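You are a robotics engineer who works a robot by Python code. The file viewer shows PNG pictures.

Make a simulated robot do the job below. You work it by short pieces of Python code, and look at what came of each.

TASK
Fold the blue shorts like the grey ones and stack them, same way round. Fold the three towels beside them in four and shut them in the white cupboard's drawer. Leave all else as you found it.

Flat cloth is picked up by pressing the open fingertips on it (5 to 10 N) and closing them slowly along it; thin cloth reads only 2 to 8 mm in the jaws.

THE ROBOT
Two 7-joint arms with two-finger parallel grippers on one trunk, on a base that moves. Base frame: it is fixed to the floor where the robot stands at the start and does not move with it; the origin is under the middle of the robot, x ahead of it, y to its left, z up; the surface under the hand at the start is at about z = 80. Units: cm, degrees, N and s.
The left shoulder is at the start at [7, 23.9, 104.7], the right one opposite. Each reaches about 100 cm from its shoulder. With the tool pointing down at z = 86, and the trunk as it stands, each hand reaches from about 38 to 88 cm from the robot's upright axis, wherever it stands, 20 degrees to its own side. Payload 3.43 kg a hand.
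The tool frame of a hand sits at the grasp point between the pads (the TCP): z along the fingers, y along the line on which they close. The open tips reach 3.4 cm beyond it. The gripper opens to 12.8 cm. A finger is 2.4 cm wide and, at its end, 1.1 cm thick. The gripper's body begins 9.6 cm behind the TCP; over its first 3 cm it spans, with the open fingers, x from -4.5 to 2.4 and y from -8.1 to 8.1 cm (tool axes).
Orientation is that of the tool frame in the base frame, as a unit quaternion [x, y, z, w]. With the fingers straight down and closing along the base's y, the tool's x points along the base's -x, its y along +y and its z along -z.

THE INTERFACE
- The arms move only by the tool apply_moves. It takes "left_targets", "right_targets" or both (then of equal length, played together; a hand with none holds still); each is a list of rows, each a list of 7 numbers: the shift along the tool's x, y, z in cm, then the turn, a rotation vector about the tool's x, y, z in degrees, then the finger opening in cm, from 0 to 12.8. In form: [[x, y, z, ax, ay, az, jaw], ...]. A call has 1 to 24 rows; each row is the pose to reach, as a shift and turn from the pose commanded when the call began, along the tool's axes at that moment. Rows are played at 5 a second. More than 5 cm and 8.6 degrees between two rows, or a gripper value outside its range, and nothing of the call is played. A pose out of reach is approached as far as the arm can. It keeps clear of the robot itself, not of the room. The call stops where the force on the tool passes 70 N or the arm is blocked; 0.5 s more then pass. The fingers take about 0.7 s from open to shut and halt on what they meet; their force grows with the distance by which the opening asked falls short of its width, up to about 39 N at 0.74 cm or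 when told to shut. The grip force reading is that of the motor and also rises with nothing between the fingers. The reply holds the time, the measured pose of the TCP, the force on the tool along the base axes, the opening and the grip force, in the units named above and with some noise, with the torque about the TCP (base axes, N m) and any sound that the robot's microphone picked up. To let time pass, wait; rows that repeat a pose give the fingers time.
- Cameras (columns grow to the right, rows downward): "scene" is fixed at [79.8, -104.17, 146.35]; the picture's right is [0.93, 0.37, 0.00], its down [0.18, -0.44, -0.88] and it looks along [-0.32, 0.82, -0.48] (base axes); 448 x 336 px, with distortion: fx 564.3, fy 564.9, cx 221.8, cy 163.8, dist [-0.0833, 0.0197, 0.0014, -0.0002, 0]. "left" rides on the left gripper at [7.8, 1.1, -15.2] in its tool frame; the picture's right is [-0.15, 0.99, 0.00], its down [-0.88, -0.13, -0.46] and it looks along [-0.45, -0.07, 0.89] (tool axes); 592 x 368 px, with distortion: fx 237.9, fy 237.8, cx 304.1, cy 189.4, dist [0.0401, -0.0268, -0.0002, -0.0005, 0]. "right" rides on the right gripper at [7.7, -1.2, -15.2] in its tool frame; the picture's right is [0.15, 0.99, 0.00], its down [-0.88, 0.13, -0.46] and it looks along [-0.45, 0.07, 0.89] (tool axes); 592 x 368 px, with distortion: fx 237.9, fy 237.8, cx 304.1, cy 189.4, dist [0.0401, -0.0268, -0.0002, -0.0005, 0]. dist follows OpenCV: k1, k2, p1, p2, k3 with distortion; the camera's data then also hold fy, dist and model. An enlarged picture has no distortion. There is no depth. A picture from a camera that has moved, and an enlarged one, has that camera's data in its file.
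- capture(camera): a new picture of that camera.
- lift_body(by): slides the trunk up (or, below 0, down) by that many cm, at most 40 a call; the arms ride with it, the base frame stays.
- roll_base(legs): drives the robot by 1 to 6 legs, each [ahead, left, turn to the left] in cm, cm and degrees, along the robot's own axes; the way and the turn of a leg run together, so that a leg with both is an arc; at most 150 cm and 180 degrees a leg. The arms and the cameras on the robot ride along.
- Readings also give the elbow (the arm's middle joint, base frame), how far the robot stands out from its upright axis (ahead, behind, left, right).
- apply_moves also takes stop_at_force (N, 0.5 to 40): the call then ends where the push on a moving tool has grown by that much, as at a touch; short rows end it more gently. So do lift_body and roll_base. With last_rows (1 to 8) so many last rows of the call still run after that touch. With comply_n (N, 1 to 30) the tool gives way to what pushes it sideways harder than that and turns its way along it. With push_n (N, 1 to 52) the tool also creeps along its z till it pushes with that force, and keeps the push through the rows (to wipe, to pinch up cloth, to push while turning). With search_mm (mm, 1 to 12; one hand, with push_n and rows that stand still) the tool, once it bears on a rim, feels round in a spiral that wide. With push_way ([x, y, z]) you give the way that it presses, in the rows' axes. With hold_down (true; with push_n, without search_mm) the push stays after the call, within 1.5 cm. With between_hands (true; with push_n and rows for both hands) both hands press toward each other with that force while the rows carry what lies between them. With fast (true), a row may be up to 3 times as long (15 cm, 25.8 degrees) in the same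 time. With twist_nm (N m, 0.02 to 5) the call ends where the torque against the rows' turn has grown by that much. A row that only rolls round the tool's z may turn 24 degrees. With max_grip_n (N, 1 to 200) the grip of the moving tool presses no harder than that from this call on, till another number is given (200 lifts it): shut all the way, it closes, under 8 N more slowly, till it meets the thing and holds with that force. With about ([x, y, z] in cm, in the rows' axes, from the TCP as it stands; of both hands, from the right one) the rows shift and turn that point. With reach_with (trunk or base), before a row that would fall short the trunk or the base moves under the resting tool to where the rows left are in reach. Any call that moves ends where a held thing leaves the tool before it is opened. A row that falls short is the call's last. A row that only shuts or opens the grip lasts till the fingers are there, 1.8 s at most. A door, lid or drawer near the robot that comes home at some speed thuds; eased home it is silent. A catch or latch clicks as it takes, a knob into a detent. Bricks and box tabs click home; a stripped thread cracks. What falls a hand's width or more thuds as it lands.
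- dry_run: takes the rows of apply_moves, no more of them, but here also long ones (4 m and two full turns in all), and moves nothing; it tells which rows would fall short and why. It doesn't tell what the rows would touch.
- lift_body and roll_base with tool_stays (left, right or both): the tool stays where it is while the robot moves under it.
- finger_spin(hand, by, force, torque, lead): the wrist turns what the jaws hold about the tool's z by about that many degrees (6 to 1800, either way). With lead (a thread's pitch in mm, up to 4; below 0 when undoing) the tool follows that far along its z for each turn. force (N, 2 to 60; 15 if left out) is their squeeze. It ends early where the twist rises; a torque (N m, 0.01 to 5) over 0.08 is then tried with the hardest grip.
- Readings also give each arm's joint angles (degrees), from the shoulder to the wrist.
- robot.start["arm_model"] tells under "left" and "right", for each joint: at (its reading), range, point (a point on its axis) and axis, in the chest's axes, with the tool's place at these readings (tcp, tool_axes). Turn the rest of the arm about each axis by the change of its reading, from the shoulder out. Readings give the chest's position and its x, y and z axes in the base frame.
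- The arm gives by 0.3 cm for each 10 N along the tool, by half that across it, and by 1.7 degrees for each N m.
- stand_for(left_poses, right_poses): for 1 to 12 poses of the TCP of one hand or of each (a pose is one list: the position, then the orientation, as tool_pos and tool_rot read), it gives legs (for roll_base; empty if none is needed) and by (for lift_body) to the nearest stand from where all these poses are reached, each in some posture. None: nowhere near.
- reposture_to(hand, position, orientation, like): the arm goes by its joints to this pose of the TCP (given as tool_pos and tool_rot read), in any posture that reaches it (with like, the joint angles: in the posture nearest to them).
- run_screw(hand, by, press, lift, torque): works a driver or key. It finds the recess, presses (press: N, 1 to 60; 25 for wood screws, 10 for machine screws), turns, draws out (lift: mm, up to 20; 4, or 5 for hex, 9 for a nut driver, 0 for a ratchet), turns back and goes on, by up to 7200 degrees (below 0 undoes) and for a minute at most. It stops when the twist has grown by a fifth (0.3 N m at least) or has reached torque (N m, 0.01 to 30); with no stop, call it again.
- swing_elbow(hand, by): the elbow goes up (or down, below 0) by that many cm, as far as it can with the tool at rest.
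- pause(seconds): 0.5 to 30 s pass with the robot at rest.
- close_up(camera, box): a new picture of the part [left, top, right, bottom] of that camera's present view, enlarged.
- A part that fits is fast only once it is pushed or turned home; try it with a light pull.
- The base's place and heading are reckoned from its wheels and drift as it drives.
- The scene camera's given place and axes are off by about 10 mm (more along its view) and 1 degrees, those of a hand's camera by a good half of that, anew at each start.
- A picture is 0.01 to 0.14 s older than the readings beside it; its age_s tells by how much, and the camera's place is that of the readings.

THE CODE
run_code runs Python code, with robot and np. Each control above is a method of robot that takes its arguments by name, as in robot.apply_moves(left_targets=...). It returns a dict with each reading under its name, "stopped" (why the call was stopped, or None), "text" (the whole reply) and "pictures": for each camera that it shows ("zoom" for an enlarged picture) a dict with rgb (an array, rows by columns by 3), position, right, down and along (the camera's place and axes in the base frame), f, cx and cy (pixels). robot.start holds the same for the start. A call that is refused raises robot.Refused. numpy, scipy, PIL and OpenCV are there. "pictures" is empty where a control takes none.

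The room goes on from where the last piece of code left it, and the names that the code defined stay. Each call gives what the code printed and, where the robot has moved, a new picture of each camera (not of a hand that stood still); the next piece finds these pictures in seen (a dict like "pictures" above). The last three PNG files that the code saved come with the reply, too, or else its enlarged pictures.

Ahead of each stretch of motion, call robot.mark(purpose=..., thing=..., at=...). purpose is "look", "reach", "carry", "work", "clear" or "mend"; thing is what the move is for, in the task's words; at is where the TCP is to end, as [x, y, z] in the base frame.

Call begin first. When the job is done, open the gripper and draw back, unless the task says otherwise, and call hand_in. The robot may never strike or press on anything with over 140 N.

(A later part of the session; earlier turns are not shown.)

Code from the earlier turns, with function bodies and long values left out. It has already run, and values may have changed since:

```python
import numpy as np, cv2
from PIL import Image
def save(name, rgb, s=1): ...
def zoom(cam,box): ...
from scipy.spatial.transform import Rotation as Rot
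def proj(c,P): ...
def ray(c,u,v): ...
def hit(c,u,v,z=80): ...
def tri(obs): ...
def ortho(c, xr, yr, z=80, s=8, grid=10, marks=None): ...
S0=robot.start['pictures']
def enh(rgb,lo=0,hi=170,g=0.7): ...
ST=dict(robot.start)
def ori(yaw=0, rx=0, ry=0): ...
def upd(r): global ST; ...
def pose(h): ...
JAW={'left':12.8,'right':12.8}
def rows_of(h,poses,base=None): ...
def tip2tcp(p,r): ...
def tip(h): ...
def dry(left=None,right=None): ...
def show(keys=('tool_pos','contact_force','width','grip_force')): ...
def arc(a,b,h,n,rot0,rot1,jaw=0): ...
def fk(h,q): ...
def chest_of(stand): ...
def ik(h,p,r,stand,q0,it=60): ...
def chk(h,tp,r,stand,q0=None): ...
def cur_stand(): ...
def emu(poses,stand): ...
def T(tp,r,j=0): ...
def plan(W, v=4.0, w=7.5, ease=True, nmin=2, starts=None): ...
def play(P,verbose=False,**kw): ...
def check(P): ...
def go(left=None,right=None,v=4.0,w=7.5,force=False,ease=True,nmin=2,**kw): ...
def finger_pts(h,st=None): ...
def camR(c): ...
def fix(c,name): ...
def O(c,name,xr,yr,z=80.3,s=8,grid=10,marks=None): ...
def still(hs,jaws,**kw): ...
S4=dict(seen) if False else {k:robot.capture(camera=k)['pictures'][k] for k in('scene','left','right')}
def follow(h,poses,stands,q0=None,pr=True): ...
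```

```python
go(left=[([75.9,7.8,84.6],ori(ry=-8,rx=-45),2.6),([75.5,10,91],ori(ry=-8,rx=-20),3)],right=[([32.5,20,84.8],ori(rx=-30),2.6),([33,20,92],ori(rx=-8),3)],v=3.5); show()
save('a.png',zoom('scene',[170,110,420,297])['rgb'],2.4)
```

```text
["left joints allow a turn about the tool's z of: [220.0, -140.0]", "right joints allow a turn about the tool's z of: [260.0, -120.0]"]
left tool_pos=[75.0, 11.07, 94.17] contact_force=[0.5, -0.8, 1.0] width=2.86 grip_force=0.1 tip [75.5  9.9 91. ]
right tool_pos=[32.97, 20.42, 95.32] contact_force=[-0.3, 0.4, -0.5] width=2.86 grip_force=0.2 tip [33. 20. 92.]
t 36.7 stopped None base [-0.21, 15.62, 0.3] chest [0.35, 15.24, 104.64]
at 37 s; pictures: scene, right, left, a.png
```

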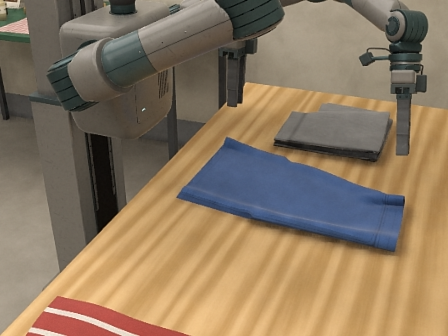

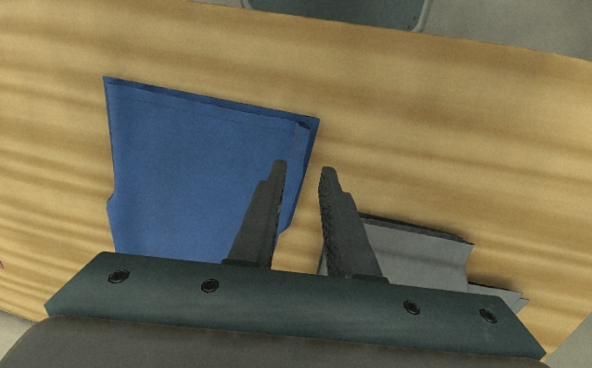

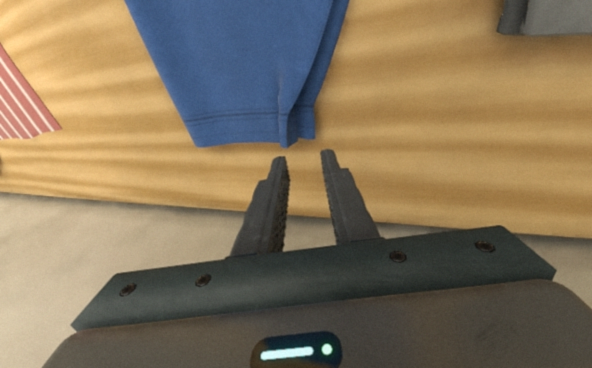

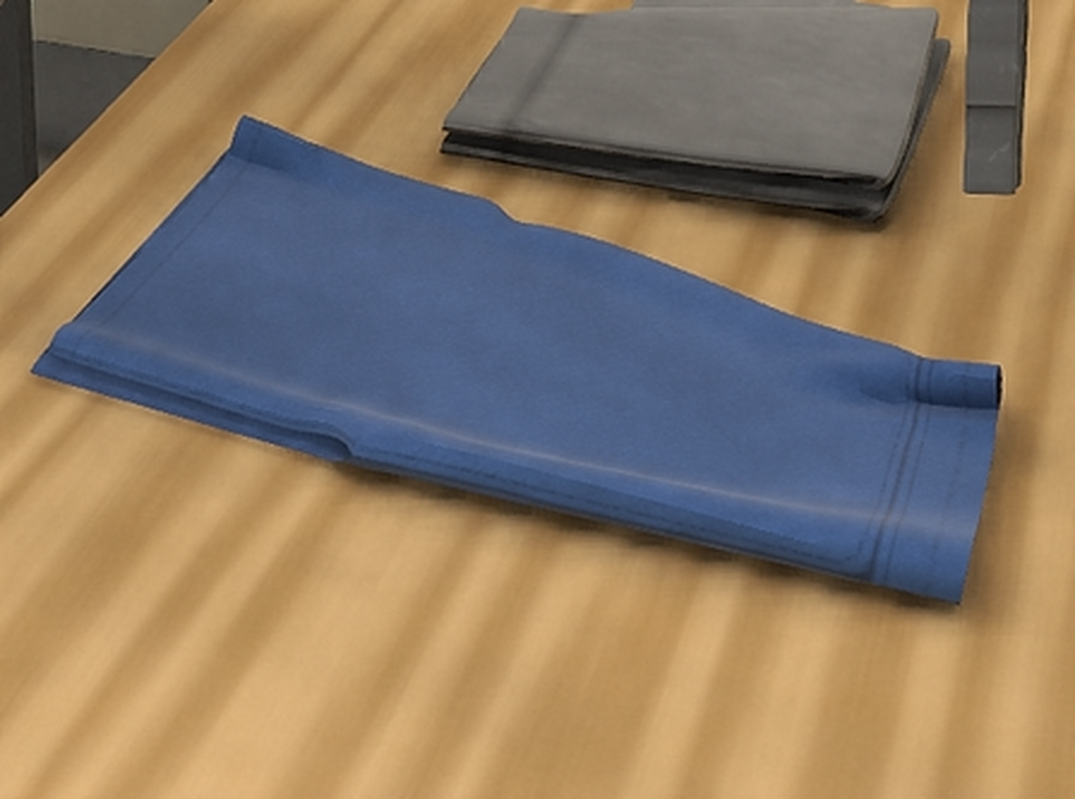

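```python
S6=dict(seen)
save('a.png',np.vstack([np.hstack([zoom('left',[230,70,350,160])['rgb'],zoom('right',[240,90,360,180])['rgb']])]))
save('b.png',np.hstack([O(S6['left'],'left',(22,86),(-18,58),z=81),O(S6['right'],'right',(22,86),(-18,58),z=81)]))
save('c.png',np.hstack([zoom('scene',[345,175,420,255])['rgb'],zoom('scene',[170,130,245,210])['rgb']]).repeat(1,0),1.3)
```

```text
at 37 s; pictures: a.png, b.png, c.png
```

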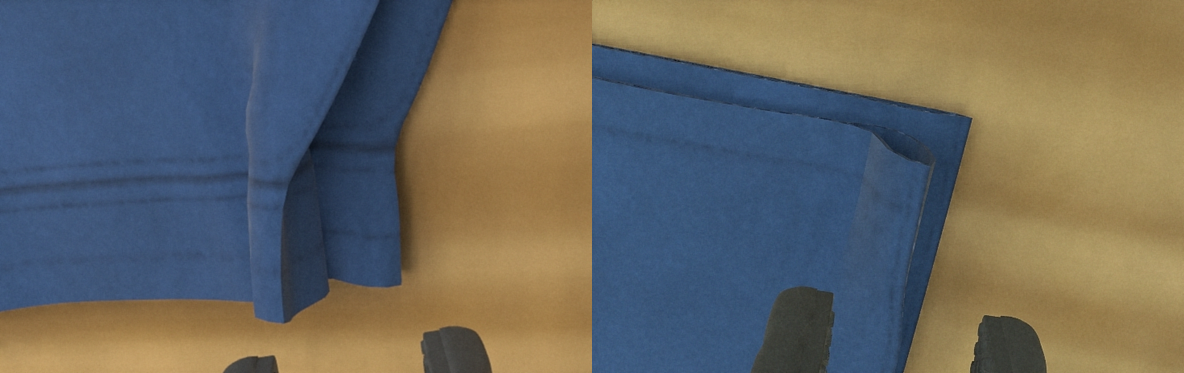

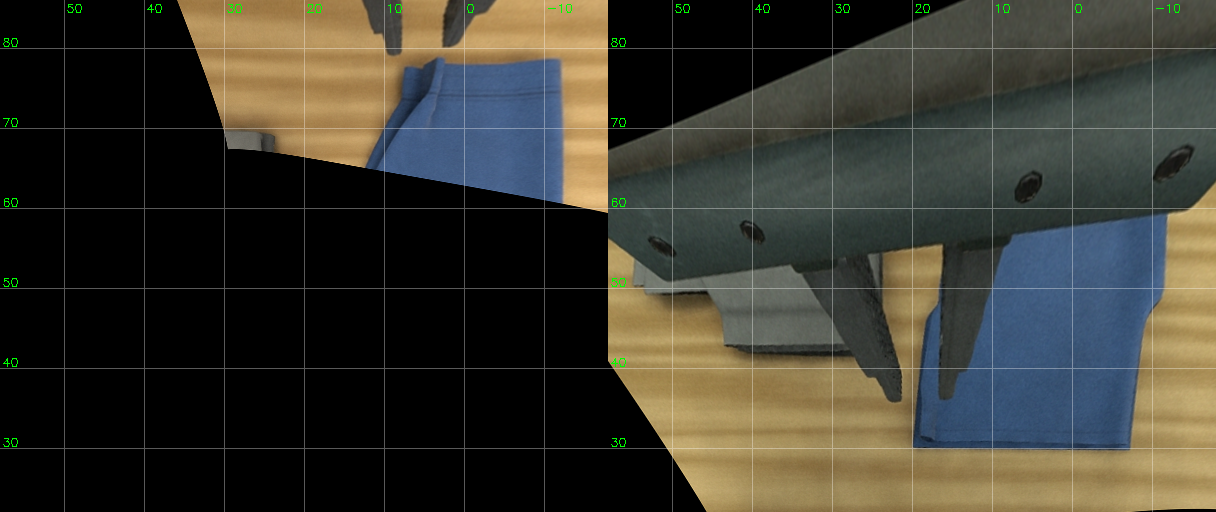

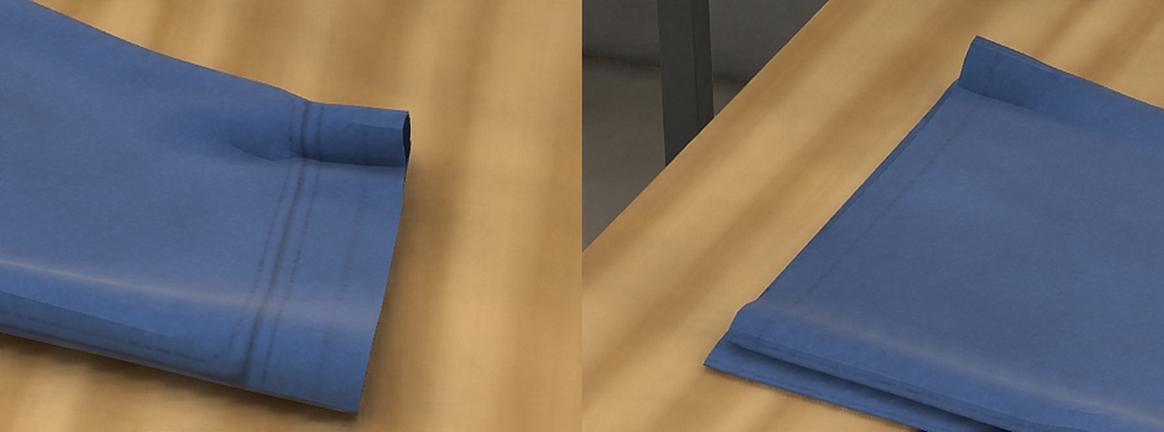

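```python
def crop(c,box,s=4):
    im=Image.fromarray(c['rgb']).crop(box); return np.array(im.resize((im.width*s,im.height*s),Image.BICUBIC))
zg=zoom('right',[330,190,550,327]); save('a.png',zg['rgb'],2)
zg2=zoom('left',[470,0,592,76]); save('b.png',zg2['rgb'],2)
save('c.png',np.hstack([O(S4['right'],'right',(36,76),(16,60),z=82.3,s=12,grid=5),O(S0['left'],'left',(36,76),(16,60),z=82.3,s=12,grid=5)]))
```

```text
at 37 s; pictures: a.png, b.png, c.png
```

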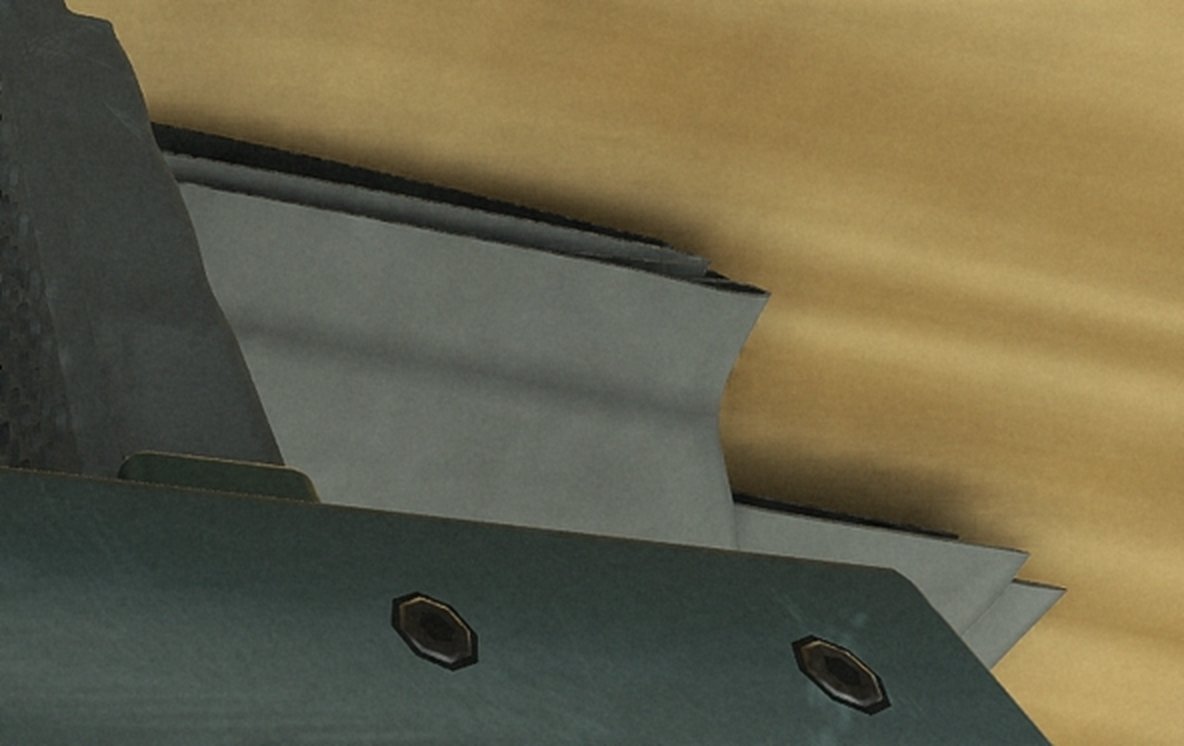

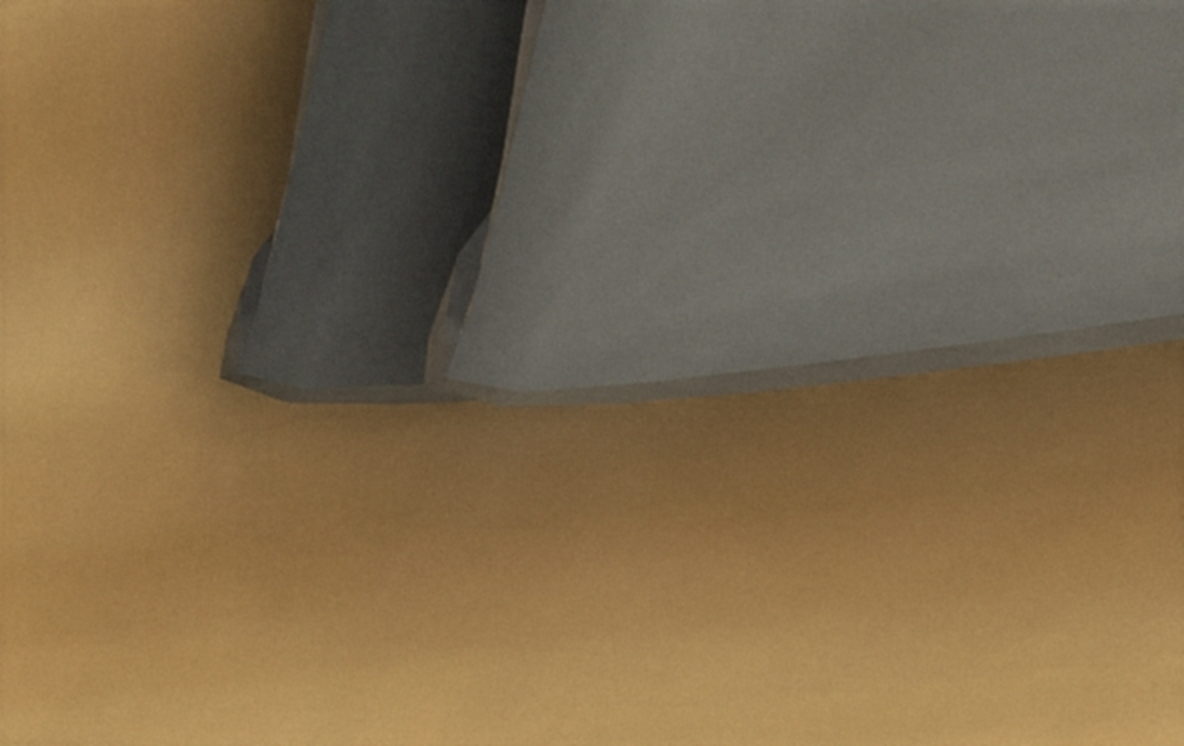

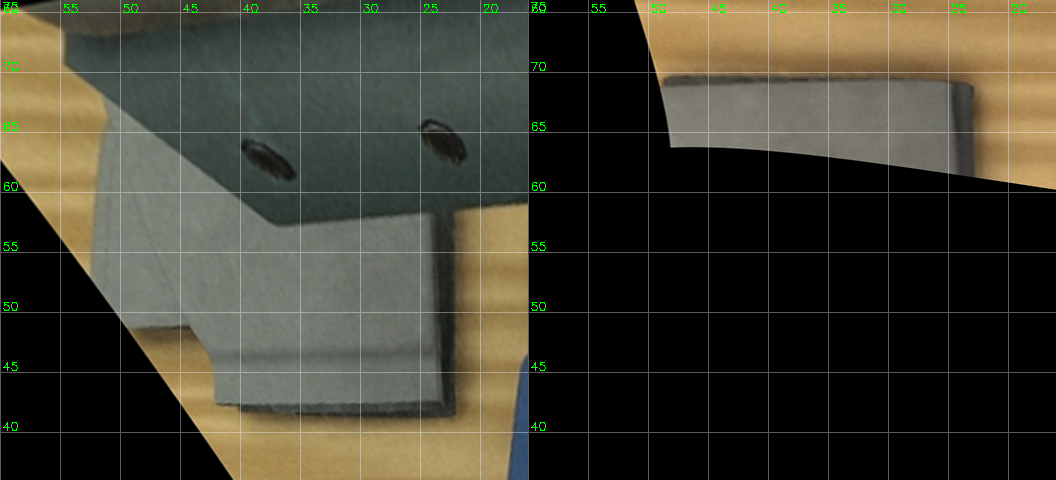

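```python
def oL(lean=10,ry=0): return ori(yaw=-90,rx=-lean,ry=ry)
def oR(lean=10,ry=0): return ori(yaw=90,rx=lean,ry=ry)
for st in [(0,15.6,0,104.6),(2,6,0,104.6),(3,0,0,104.6)]:
  for ll,lr in ((15,3),(10,8)):
    print(st,ll,lr)
    L=emu([T([75,4,88],oL(ll),4),T([75,3.8,80.5],oL(ll),4),T([68,3.8,100],oL(ll,-20),0)],st)
    R=emu([T([75,-8.5,88],oR(lr),4),T([75,-8.5,80.5],oR(lr),4),T([68,-8.5,100],oR(lr,-20),0)],st)
    dry(L,R)
print('drape')
for bx in(-8,-14):
    L=emu([T([46,40,129],oL(10,-25))],(bx,34,0,134))+emu([T([72,40,109],oL(10,-30))],(bx,34,0,118))+emu([T([47,40,87],oL(10,-55))],(bx,34,0,112))
    R=emu([T([46,27.7,129],oR(8,-25))],(bx,34,0,134))+emu([T([72,27.7,109],oR(8,-30))],(bx,34,0,118))+emu([T([47,27.7,87],oR(8,-55))],(bx,34,0,112))
    dry(L,R)
```

```text
(0, 15.6, 0, 104.6) 15 3
left hand would fall short: row 3 (row 3: the arm would meet the other arm; short by 5.0 cm and 5.0 degrees; another posture of the arm reaches the last pose; with reach_with the robot looks for a place from which the rows are in reach)
right hand would fall short: row 1, 2, 3 (row 1: joint 7 at its end (1 is at the shoulder); short by 16.8 cm and 30.0 degrees; another posture of the arm reaches the last pose; with reach_with the robot looks for a place from which the rows are in reach)
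(0, 15.6, 0, 104.6) 10 8
left hand would fall short: row 3 (row 3: the arm would meet the other arm; short by 4.7 cm and 4.0 degrees; another posture of the arm reaches the last pose; with reach_with the robot looks for a place from which the rows are in reach)
right hand would fall short: row 1, 2, 3 (row 1: joint 7 at its end (1 is at the shoulder); short by 17.0 cm and 30.0 degrees; another posture of the arm reaches the last pose; with reach_with the robot looks for a place from which the rows are in reach)
(2, 6, 0, 104.6) 15 3
right hand would fall short: row 1, 2, 3 (row 1: joint 7 at its end (1 is at the shoulder); short by 12.8 cm and 27.0 degrees; another posture of the arm reaches the last pose; with reach_with the robot looks for a place from which the rows are in reach)
(2, 6, 0, 104.6) 10 8
right hand would fall short: row 1, 2, 3 (row 1: joint 7 at its end (1 is at the shoulder); short by 12.9 cm and 27.0 degrees; another posture of the arm reaches the last pose; with reach_with the robot looks for a place from which the rows are in reach)
(3, 0, 0, 104.6) 15 3
right hand would fall short: row 1, 2, 3 (row 1: joint 7 at its end (1 is at the shoulder); short by 11.1 cm and 25.0 degrees; another posture of the arm reaches the last pose; with reach_with the robot looks for a place from which the rows are in reach)
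(3, 0, 0, 104.6) 10 8
right hand would fall short: row 1, 2, 3 (row 1: joint 7 at its end (1 is at the shoulder); short by 11.1 cm and 25.0 degrees; another posture of the arm reaches the last pose; with reach_with the robot looks for a place from which the rows are in reach)
drape
left hand would fall short: row 3 (row 3: joint 4 at its end (1 is at the shoulder); short by 0.6 cm and 0.0 degrees; the last pose is in reach with the trunk moved by 10.0 cm; with reach_with the robot looks for a place from which the rows are in reach)
right hand would fall short: row 1, 2, 3 (row 1: joint 7 at its end (1 is at the shoulder); short by 0.6 cm and 2.0 degrees; another posture of the arm reaches the last pose; with reach_with the robot looks for a place from which the rows are in reach)
right hand would fall short: row 1, 2, 3 (row 1: joint 7 at its end (1 is at the shoulder); short by 2.6 cm and 8.0 degrees; another posture of the arm reaches the last pose; with reach_with the robot looks for a place from which the rows are in reach)
at 37 s; pictures: scene
```

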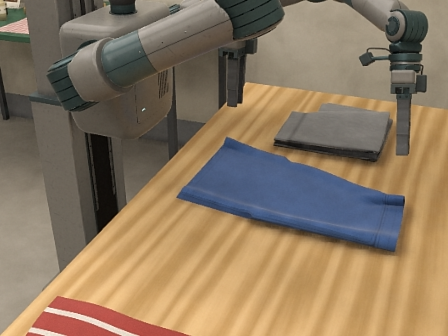

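```python
def oR(lean=10,ry=0): return ori(yaw=-90,rx=lean,ry=ry)
for st in [(2,6,0,104.6),(3,0,0,104.6)]:
  for ll,lr in ((10,8),(12,12),(15,15),(18,18)):
    print(st,ll,lr)
    L=emu([T([75,14,92],oL(ll),4),T([75,3.8,80.5],oL(ll),4),T([68,3.8,100],oL(ll,-20),0)],st)
    R=emu([T([75,-8.5,88],oR(lr),4),T([75,-8.5,80.5],oR(lr),4),T([68,-8.5,100],oR(lr,-20),0)],st)
    dry(L,R)
```

```text
(2, 6, 0, 104.6) 10 8
every row is in reach
(2, 6, 0, 104.6) 12 12
every row is in reach
(2, 6, 0, 104.6) 15 15
every row is in reach
(2, 6, 0, 104.6) 18 18
every row is in reach
(3, 0, 0, 104.6) 10 8
every row is in reach
(3, 0, 0, 104.6) 12 12
every row is in reach
(3, 0, 0, 104.6) 15 15
every row is in reach
(3, 0, 0, 104.6) 18 18
every row is in reach
at 37 s; pictures: scene
```

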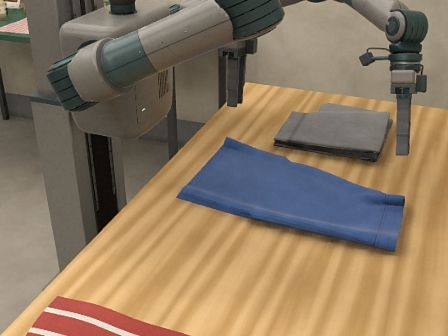

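```python
def RY(a): return Rot.from_euler('y',a,degrees=True)
def RX(a): return Rot.from_euler('x',a,degrees=True)
def RZ(a): return Rot.from_euler('z',a,degrees=True)
def oL(lean=12,ry=0): return RY(ry)*ori(yaw=-90,rx=-lean)
def oR(lean=10,ry=0): return RY(ry)*ori(yaw=-90,rx=lean)
for ll,lr in ((12,10),(14,8)):
    L=[T([75,8,92],oL(ll),4),T([75,0,84],oL(ll),4),T([75,3.8,80.5],oL(ll),4),T([72,3.8,90],oL(ll,-10),0),T([66,3.8,100],oL(ll,-20),0)]
    R=[T([70,-8.5,90],oR(lr),4),T([75,-8.5,81],oR(lr),4),T([75,-8.5,80.5],oR(lr),4),T([72,-8.5,90],oR(lr,-10),0),T([66,-8.5,100],oR(lr,-20),0)]
    dry(L,R)
print(ST['left_joint angles'],ST['right_joint angles'])
```

```text
every row is in reach
every row is in reach
[114.5, 6.6, -119.9, 63.8, 132.7, -59.0, 43.9] [116.0, 2.6, -87.3, 122.3, -62.5, 86.7, -61.8]
at 37 s; pictures: scene
```

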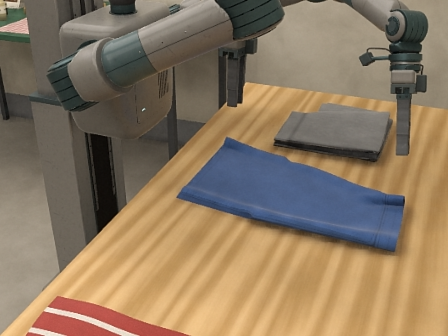

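```python
def play(P,verbose=False,**kw):
    hs=list(P); n=len(P[hs[0]]); nc=int(np.ceil(n/24)); idx=np.array_split(np.arange(n),nc)
    for ix in idx:
        a={h+'_targets':rows_of(h,[P[h][i] for i in ix]) for h in hs}
        r=upd(robot.apply_moves(**a,**kw))
        for h in hs: JAW[h]=P[h][ix[-1]][2]
        ex=[l for l in r['text'].split('\n') if l.split(':')[0] not in robot.start and 'joints allow' not in l]
        if verbose: print(r['text'])
        elif ex: print(ex)
        if r['stopped']: print('STOPPED',r['stopped']); break
    return r
robot.mark(purpose='reach',thing='blue shorts',at=[75,1,89])
go(left=[([75,8,90],ori(yaw=-55,rx=-16),4),([74.8,1.5,86.5],oL(14),4)],right=[([56,-2,92],ori(yaw=-55,rx=5),4),([74.8,-9,85.5],oR(8),4)],v=4.5,w=8); show()
print(ST['left_joint angles'],ST['right_joint angles'])
S7=dict(seen) 
```

```text
left tool_pos=[74.79, 2.36, 89.82] contact_force=[0.5, -1.6, 1.5] width=3.95 grip_force=0.0 tip [74.8  1.5 86.5]
right tool_pos=[74.89, -9.39, 88.93] contact_force=[-0.4, 0.3, -0.1] width=3.98 grip_force=0.1 tip [74.9 -8.9 85.6]
t 41.0 stopped None base [-0.21, 15.62, 0.3] chest [0.44, 15.05, 104.65]
[102.0, -9.8, -106.5, 35.6, 122.3, -79.7, -47.8] [102.5, 31.7, -101.8, 65.7, -71.7, 85.6, -57.1]
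at 41 s; pictures: scene, right, left
```

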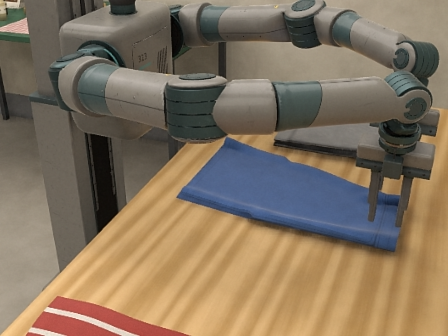

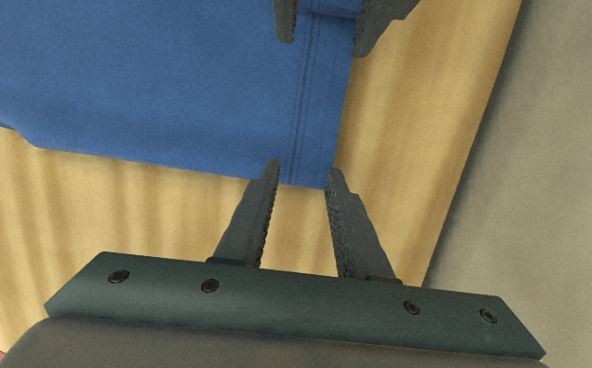

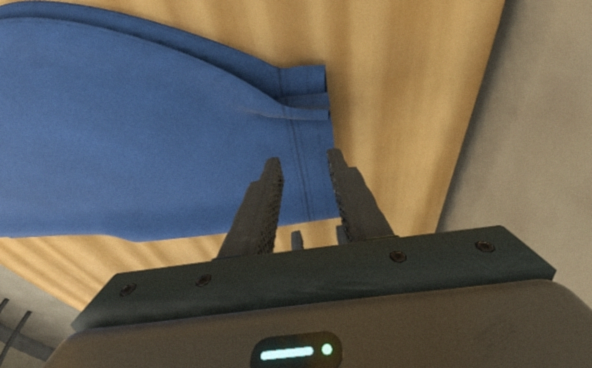

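```python
S7=dict(seen)
mk=np.vstack([finger_pts('left'),finger_pts('right')])
save('a.png',np.hstack([O(S7['left'],'left',(62,86),(-16,12),z=81,s=20,grid=2,marks=mk),O(S7['right'],'right',(62,86),(-16,12),z=81,s=20,grid=2,marks=mk)]))
```

```text
at 41 s; pictures: a.png
```

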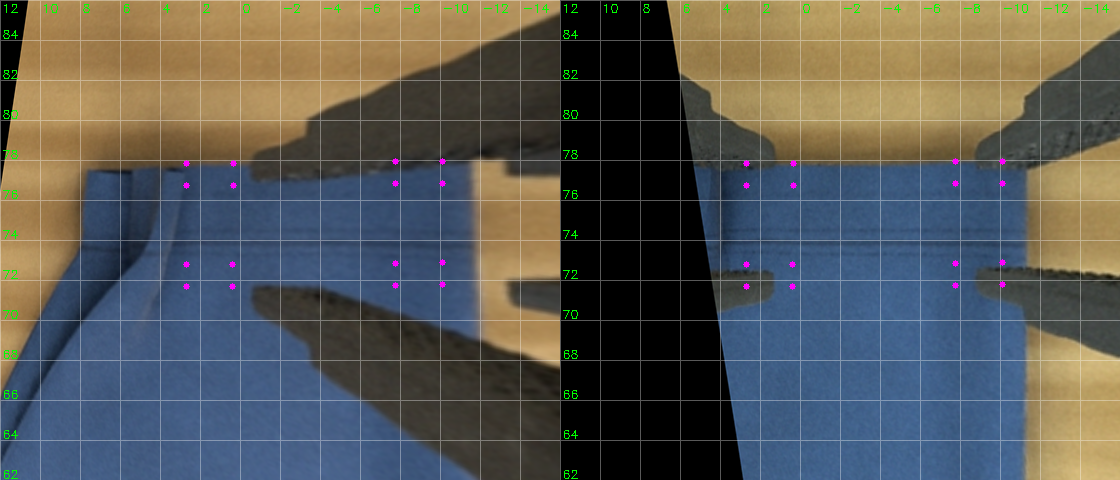

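```python
robot.mark(purpose='reach',thing='blue shorts',at=[74.7,5.2,84.1])
go(left=[([74.7,1.0,82.6],oL(14),4),([74.7,3.0,81.7],oL(14),4),([74.7,4.5,81.0],oL(14),4)],right=[([74.7,-8.7,81.2],oR(8),4),([74.7,-8.7,80.9],oR(8),4),([74.7,-8.7,80.8],oR(8),4)],v=1.8)
still(['left','right'],[4]*7,push_n=8); show()
save('a.png',np.hstack([zoom('left',[224,100,384,200])['rgb'],zoom('right',[224,100,384,200])['rgb']]))
```

```text
['left_mean force: [0.66, -0.98, 6.03]', 'right_mean force: [-0.23, 1.4, 5.15]']
left tool_pos=[74.66, 5.3, 84.13] contact_force=[0.2, -0.3, 8.5] width=3.95 grip_force=0.1 tip [74.7  4.5 80.8]
right tool_pos=[74.67, -9.03, 83.93] contact_force=[0.1, 1.2, 8.1] width=3.95 grip_force=0.0 tip [74.7 -8.6 80.6]
t 44.7 stopped None base [-0.21, 15.62, 0.3] chest [0.28, 15.13, 104.66]
at 45 s; pictures: scene, right, left, a.png
```

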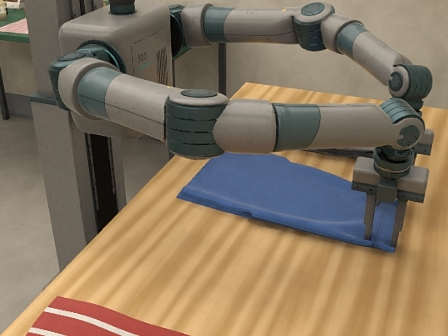

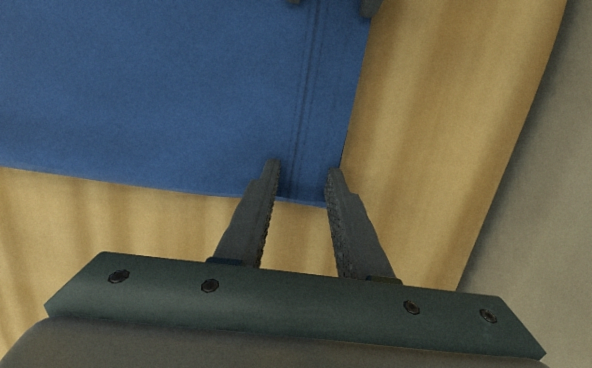

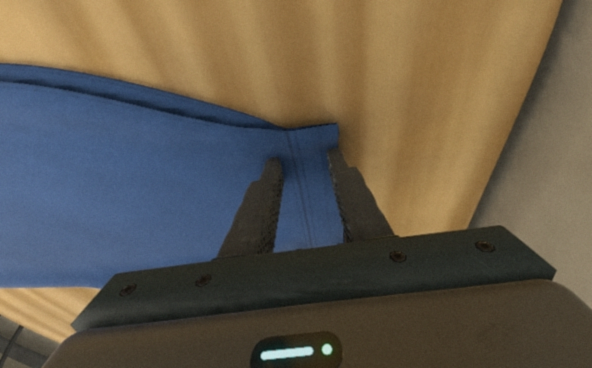

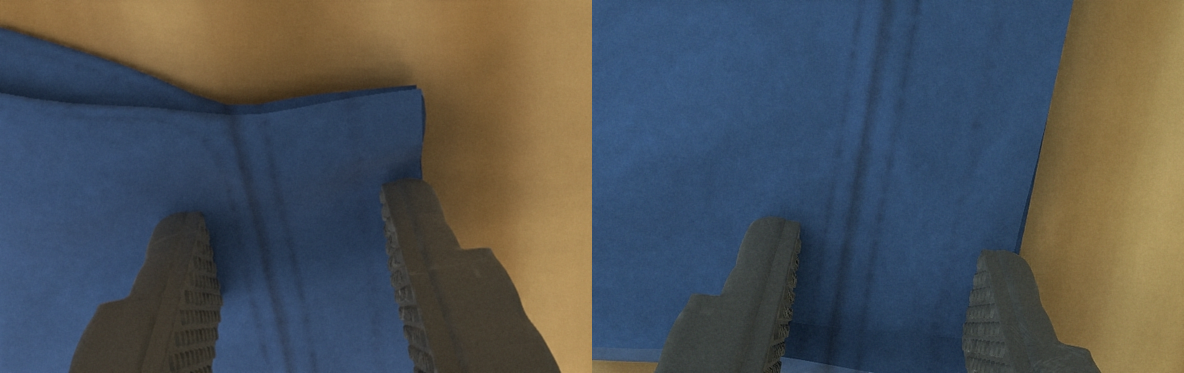

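```python
def pinch(side,w0,n=8,push=7,keep=1.0):
    # side: {hand:+1/-1/0}: the finger (tool +y or -y) that stays put
    a={}
    for h,s in side.items():
        js=list(np.linspace(w0,0,n+1)[1:])+[0]
        a[h+'_targets']=[[0,float(keep*s*(w0-max(j,0.4))/2),0,0,0,0,float(j)] for j in js]
    r=upd(robot.apply_moves(**a,push_n=push))
    for h in side: JAW[h]=0
    if r['stopped']: print('STOPPED',r['stopped'])
    return r
pinch({'left':-1,'right':-1},4,push=8,keep=0.7); show()
save('a.png',np.hstack([zoom('left',[224,100,384,200])['rgb'],zoom('right',[224,100,384,200])['rgb']]))
save('b.png',zoom('scene',[345,195,420,260])['rgb'],1.5)
```

```text
left tool_pos=[73.44, 5.15, 84.23] contact_force=[1.7, -2.5, 8.6] width=0.44 grip_force=39.0 tip [73.5  4.3 80.9]
right tool_pos=[73.49, -8.99, 83.96] contact_force=[2.4, 1.9, 8.8] width=0.57 grip_force=5.9 tip [73.5 -8.5 80.6]
t 51.5 stopped None base [-0.21, 15.62, 0.3] chest [0.31, 15.11, 104.65]
at 52 s; pictures: scene, right, left, a.png, b.png
```

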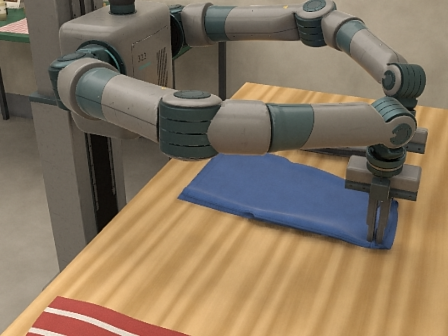

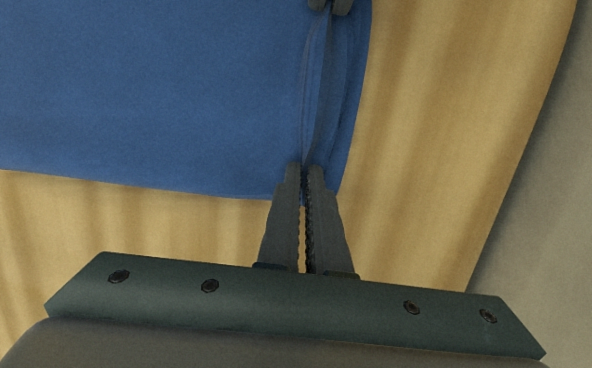

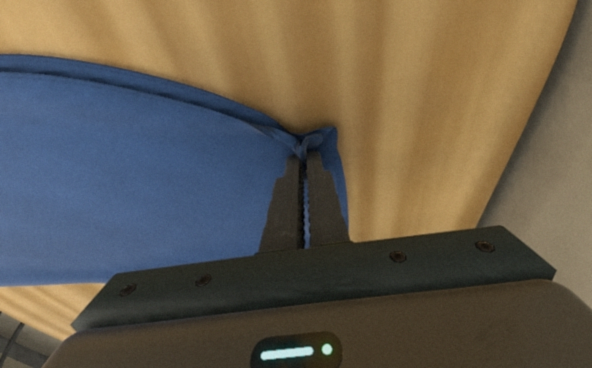

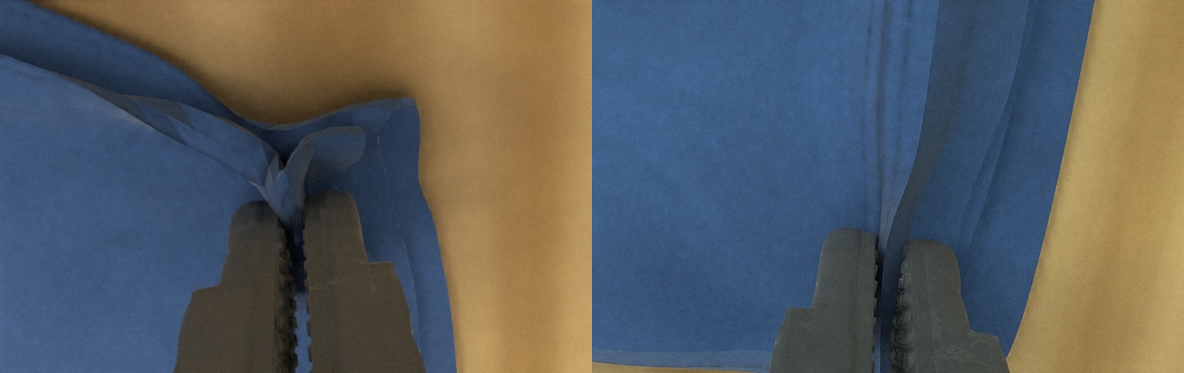

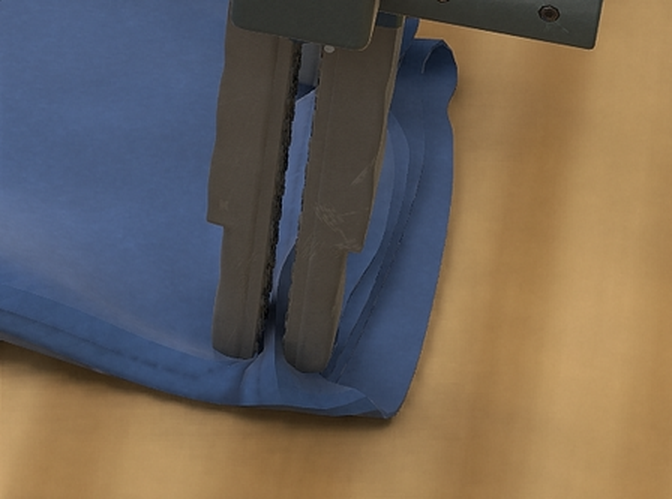

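```python
robot.mark(purpose='mend',thing='blue shorts',at=[75.8,6.2,84.2])
go(left=[([74.3,4.3,81.5],oL(14),2.0),([75.7,5,83.6],oL(12),6.5)],right=[([73.5,-8.5,80.9],oR(10),0),([73.5,-8.5,81.0],oR(14),0)],v=1.5,w=4); show()
r=upd(robot.roll_base(legs=[[2,-10,0]],tool_stays='both')); show()
zl=zoom('left',[204,60,404,185]); zr=zoom('right',[204,0,444,220])
save('a.png',zl['rgb'],2); save('b.png',zr['rgb'],1.5)
```

```text
left tool_pos=[75.68, 5.74, 86.58] contact_force=[0.2, -2.0, 1.4] width=6.53 grip_force=0.0 tip [75.7  5.1 83.3]
right tool_pos=[73.49, -9.41, 84.07] contact_force=[0.3, 1.2, 4.3] width=0.29 grip_force=39.3 tip [73.5 -8.6 80.8]
t 53.3 stopped None base [-0.21, 15.62, 0.3] chest [0.41, 15.07, 104.65]
left tool_pos=[75.57, 6.08, 86.59] contact_force=[0.8, -0.6, 1.7] width=6.53 grip_force=0.1 tip [75.6  5.4 83.3]
right tool_pos=[73.42, -9.2, 84.06] contact_force=[0.1, -1.8, 4.2] width=0.29 grip_force=39.2 tip [73.4 -8.4 80.8]
t 56.0 stopped None base [1.75, 5.48, 0.3] chest [2.43, 5.4, 104.65]
at 56 s; pictures: scene, right, left, a.png, b.png
```

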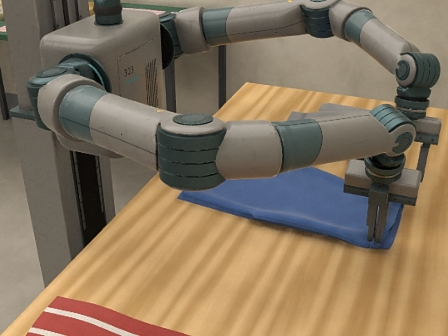

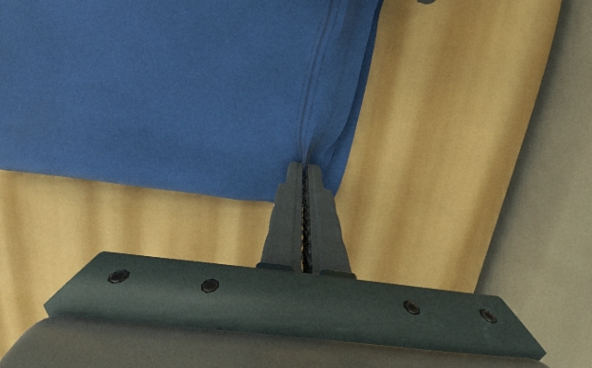

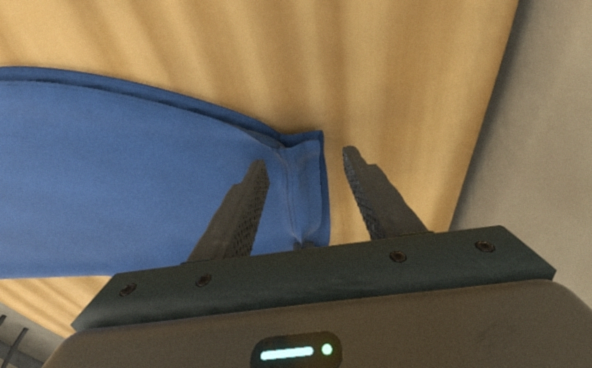

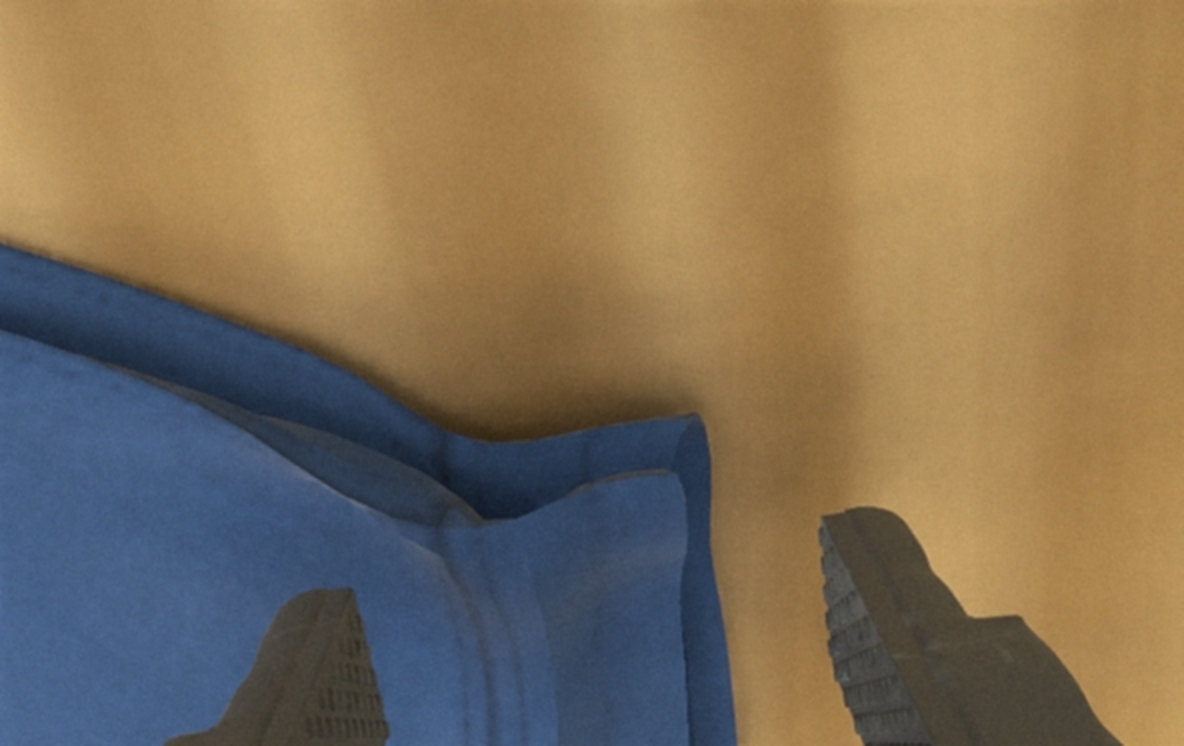

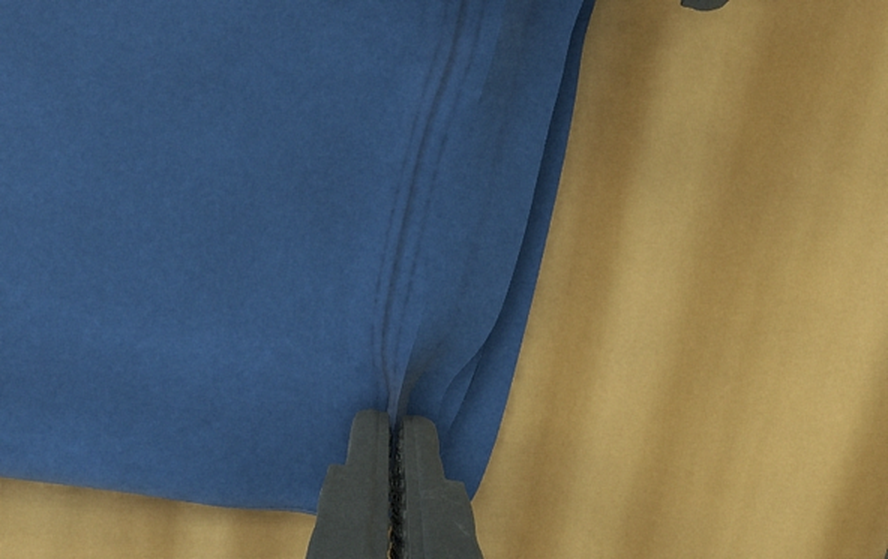

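```python
def cap(*cams): return {k:robot.capture(camera=k)['pictures'][k] for k in (cams or ('scene','left','right'))}
S8=cap(); mk=np.vstack([finger_pts('left'),finger_pts('right')])
save('a.png',np.hstack([O(S8['left'],'left',(62,86),(-16,12),z=80.8,s=20,grid=2,marks=mk),O(S8['right'],'right',(62,86),(-16,12),z=80.8,s=20,grid=2,marks=mk)]))
print(hit(fix(zl,'left'),697/2,415/2,80.7),hit(fix(zl,'left'),675/2,472/2,81.6), ST['left_torque'])
```

```text
[77.44518555  7.22549132 80.7       ] [77.0078247   6.83556907 81.6       ] [0.18, 0.13, -0.03]
at 56 s; pictures: a.png
```

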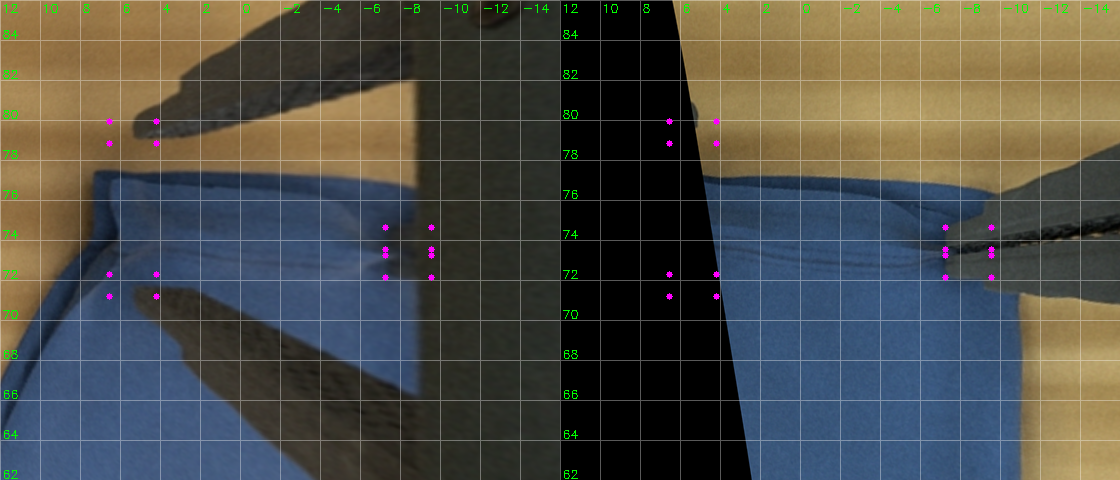

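```python
go(left=[([75.1,5.7,81.6],oL(3,3.5),6.0),([75.1,5.7,80.45],oL(3,3.5),6.0)],v=1.2,w=4)
print(ST['left_contact_force'],ST['left_torque']); f0=np.array(ST['left_contact_force']); t0=np.array(ST['left_torque'])
r=still(['left'],[6]*8,push_n=9); show(); print(r['left_torque'], pose('left')[1].as_matrix().round(3))
save('a.png',zoom('left',[204,60,404,185])['rgb'],2)
```

```text
[-0.1, 0.2, 2.3] [0.05, 0.07, -0.01]
['left_mean force: [0.14, 0.02, 7.26]', 'right_mean force: [0.44, -0.33, 1.92]']
left tool_pos=[75.34, 5.81, 83.73] contact_force=[0.1, 0.2, 8.5] width=5.93 grip_force=0.1 tip [75.1  5.6 80.3]
right tool_pos=[73.38, -9.23, 84.12] contact_force=[0.5, -0.3, 1.9] width=0.29 grip_force=39.3 tip [73.4 -8.4 80.8]
t 60.0 stopped None base [1.75, 5.48, 0.3] chest [2.39, 5.38, 104.65]
[0.23, 0.12, -0.02] [[-0.006  0.998 -0.059]
 [ 0.999  0.003 -0.051]
 [-0.051 -0.059 -0.997]]
at 60 s; pictures: scene, left, a.png
```

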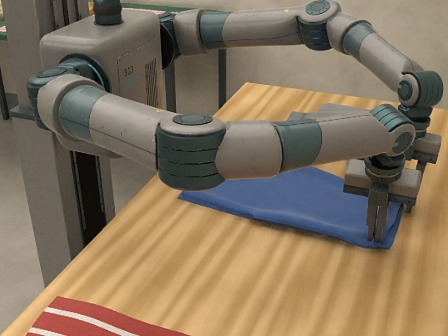

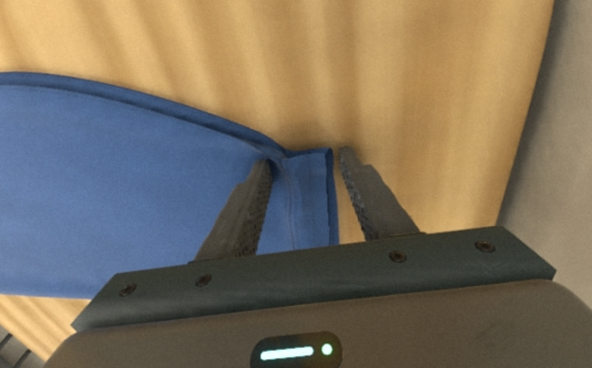

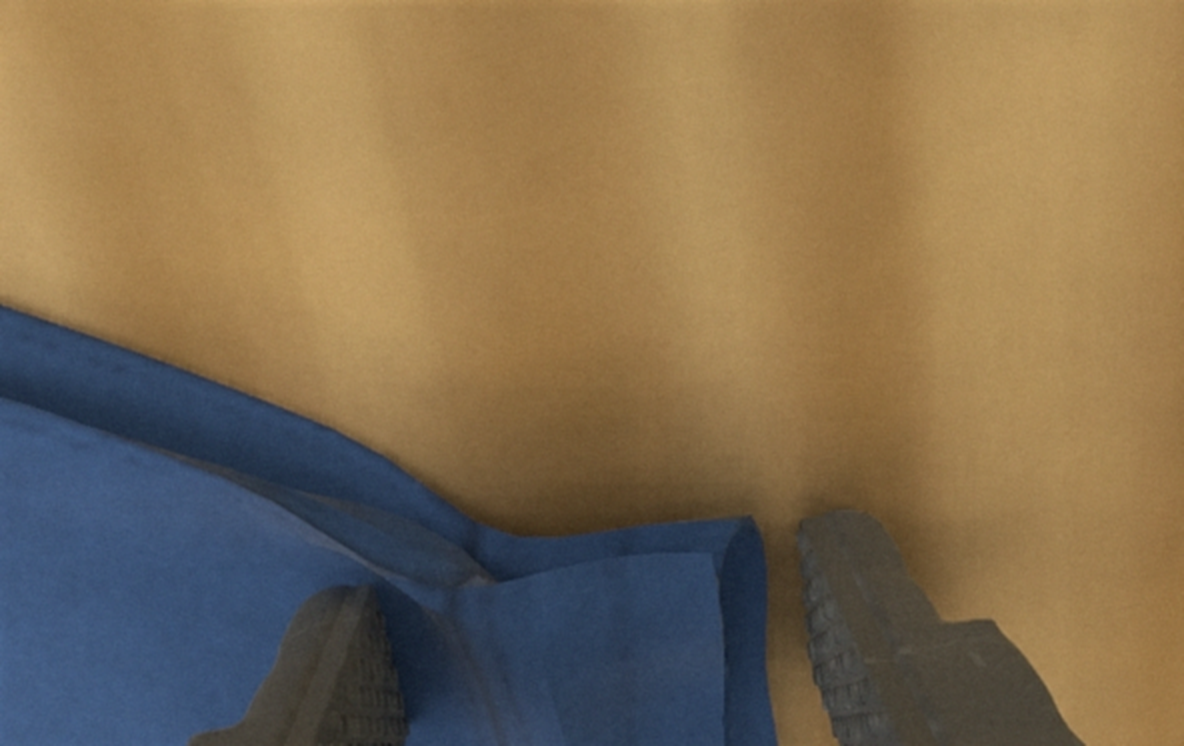

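```python
def edge_close(hs,w0,th=0.42,n=7,push=8,cap_=9,keep=1.0):
    # hs: {hand: sign of tool y of the inner (pinning) finger}; the outer finger stays at table level
    a={}
    for h,s in hs.items():
        rows=[]; t0=np.arcsin(th/(w0+0.8))
        for j in list(np.linspace(w0,0,n+1)[1:]):
            w=max(j,0.7); t=min(np.arcsin(min(1,th/(w+0.8))),np.radians(cap_))
            dz=-(w/2+0.4)*np.sin(t)+(w0/2+0.4)*np.sin(t0)
            r=Rot.from_rotvec([-s*(t-t0),0,0])          # lowers the outer finger (tool z is down)
            tipd=np.array([0,keep*s*(w0-w)/2,3.4+min(dz,0.05)])
            p=tipd-3.4*r.apply([0,0,1])
            rows.append([*map(float,p),*map(float,np.degrees(r.as_rotvec())),float(j)])
        rows.append(rows[-1]); a[h+'_targets']=rows
    r=upd(robot.apply_moves(**a,push_n=push))
    for h in hs: JAW[h]=0
    if r['stopped']: print('STOPPED',r['stopped'])
    return r
# sanity: outer finger (+y tool) must go down (+z tool)
print(Rot.from_rotvec([0.1,0,0]).apply([0,1,0]))
edge_close({'left':-1},6.0); show()
save('a.png',zoom('left',[204,60,404,185])['rgb'],2); save('b.png',zoom('right',[244,0,444,125])['rgb'],1.5)
```

```text
[0.         0.99500417 0.09983342]
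left tool_pos=[73.15, 5.72, 83.84] contact_force=[2.7, -1.9, 7.5] width=0.96 grip_force=39.1 tip [72.6  5.5 80.5]
right tool_pos=[73.38, -9.23, 84.14] contact_force=[0.1, 0.5, 1.8] width=0.29 grip_force=38.8 tip [73.4 -8.4 80.8]
t 62.1 stopped None base [1.75, 5.48, 0.3] chest [2.41, 5.37, 104.65]
at 62 s; pictures: scene, left, a.png, b.png
```

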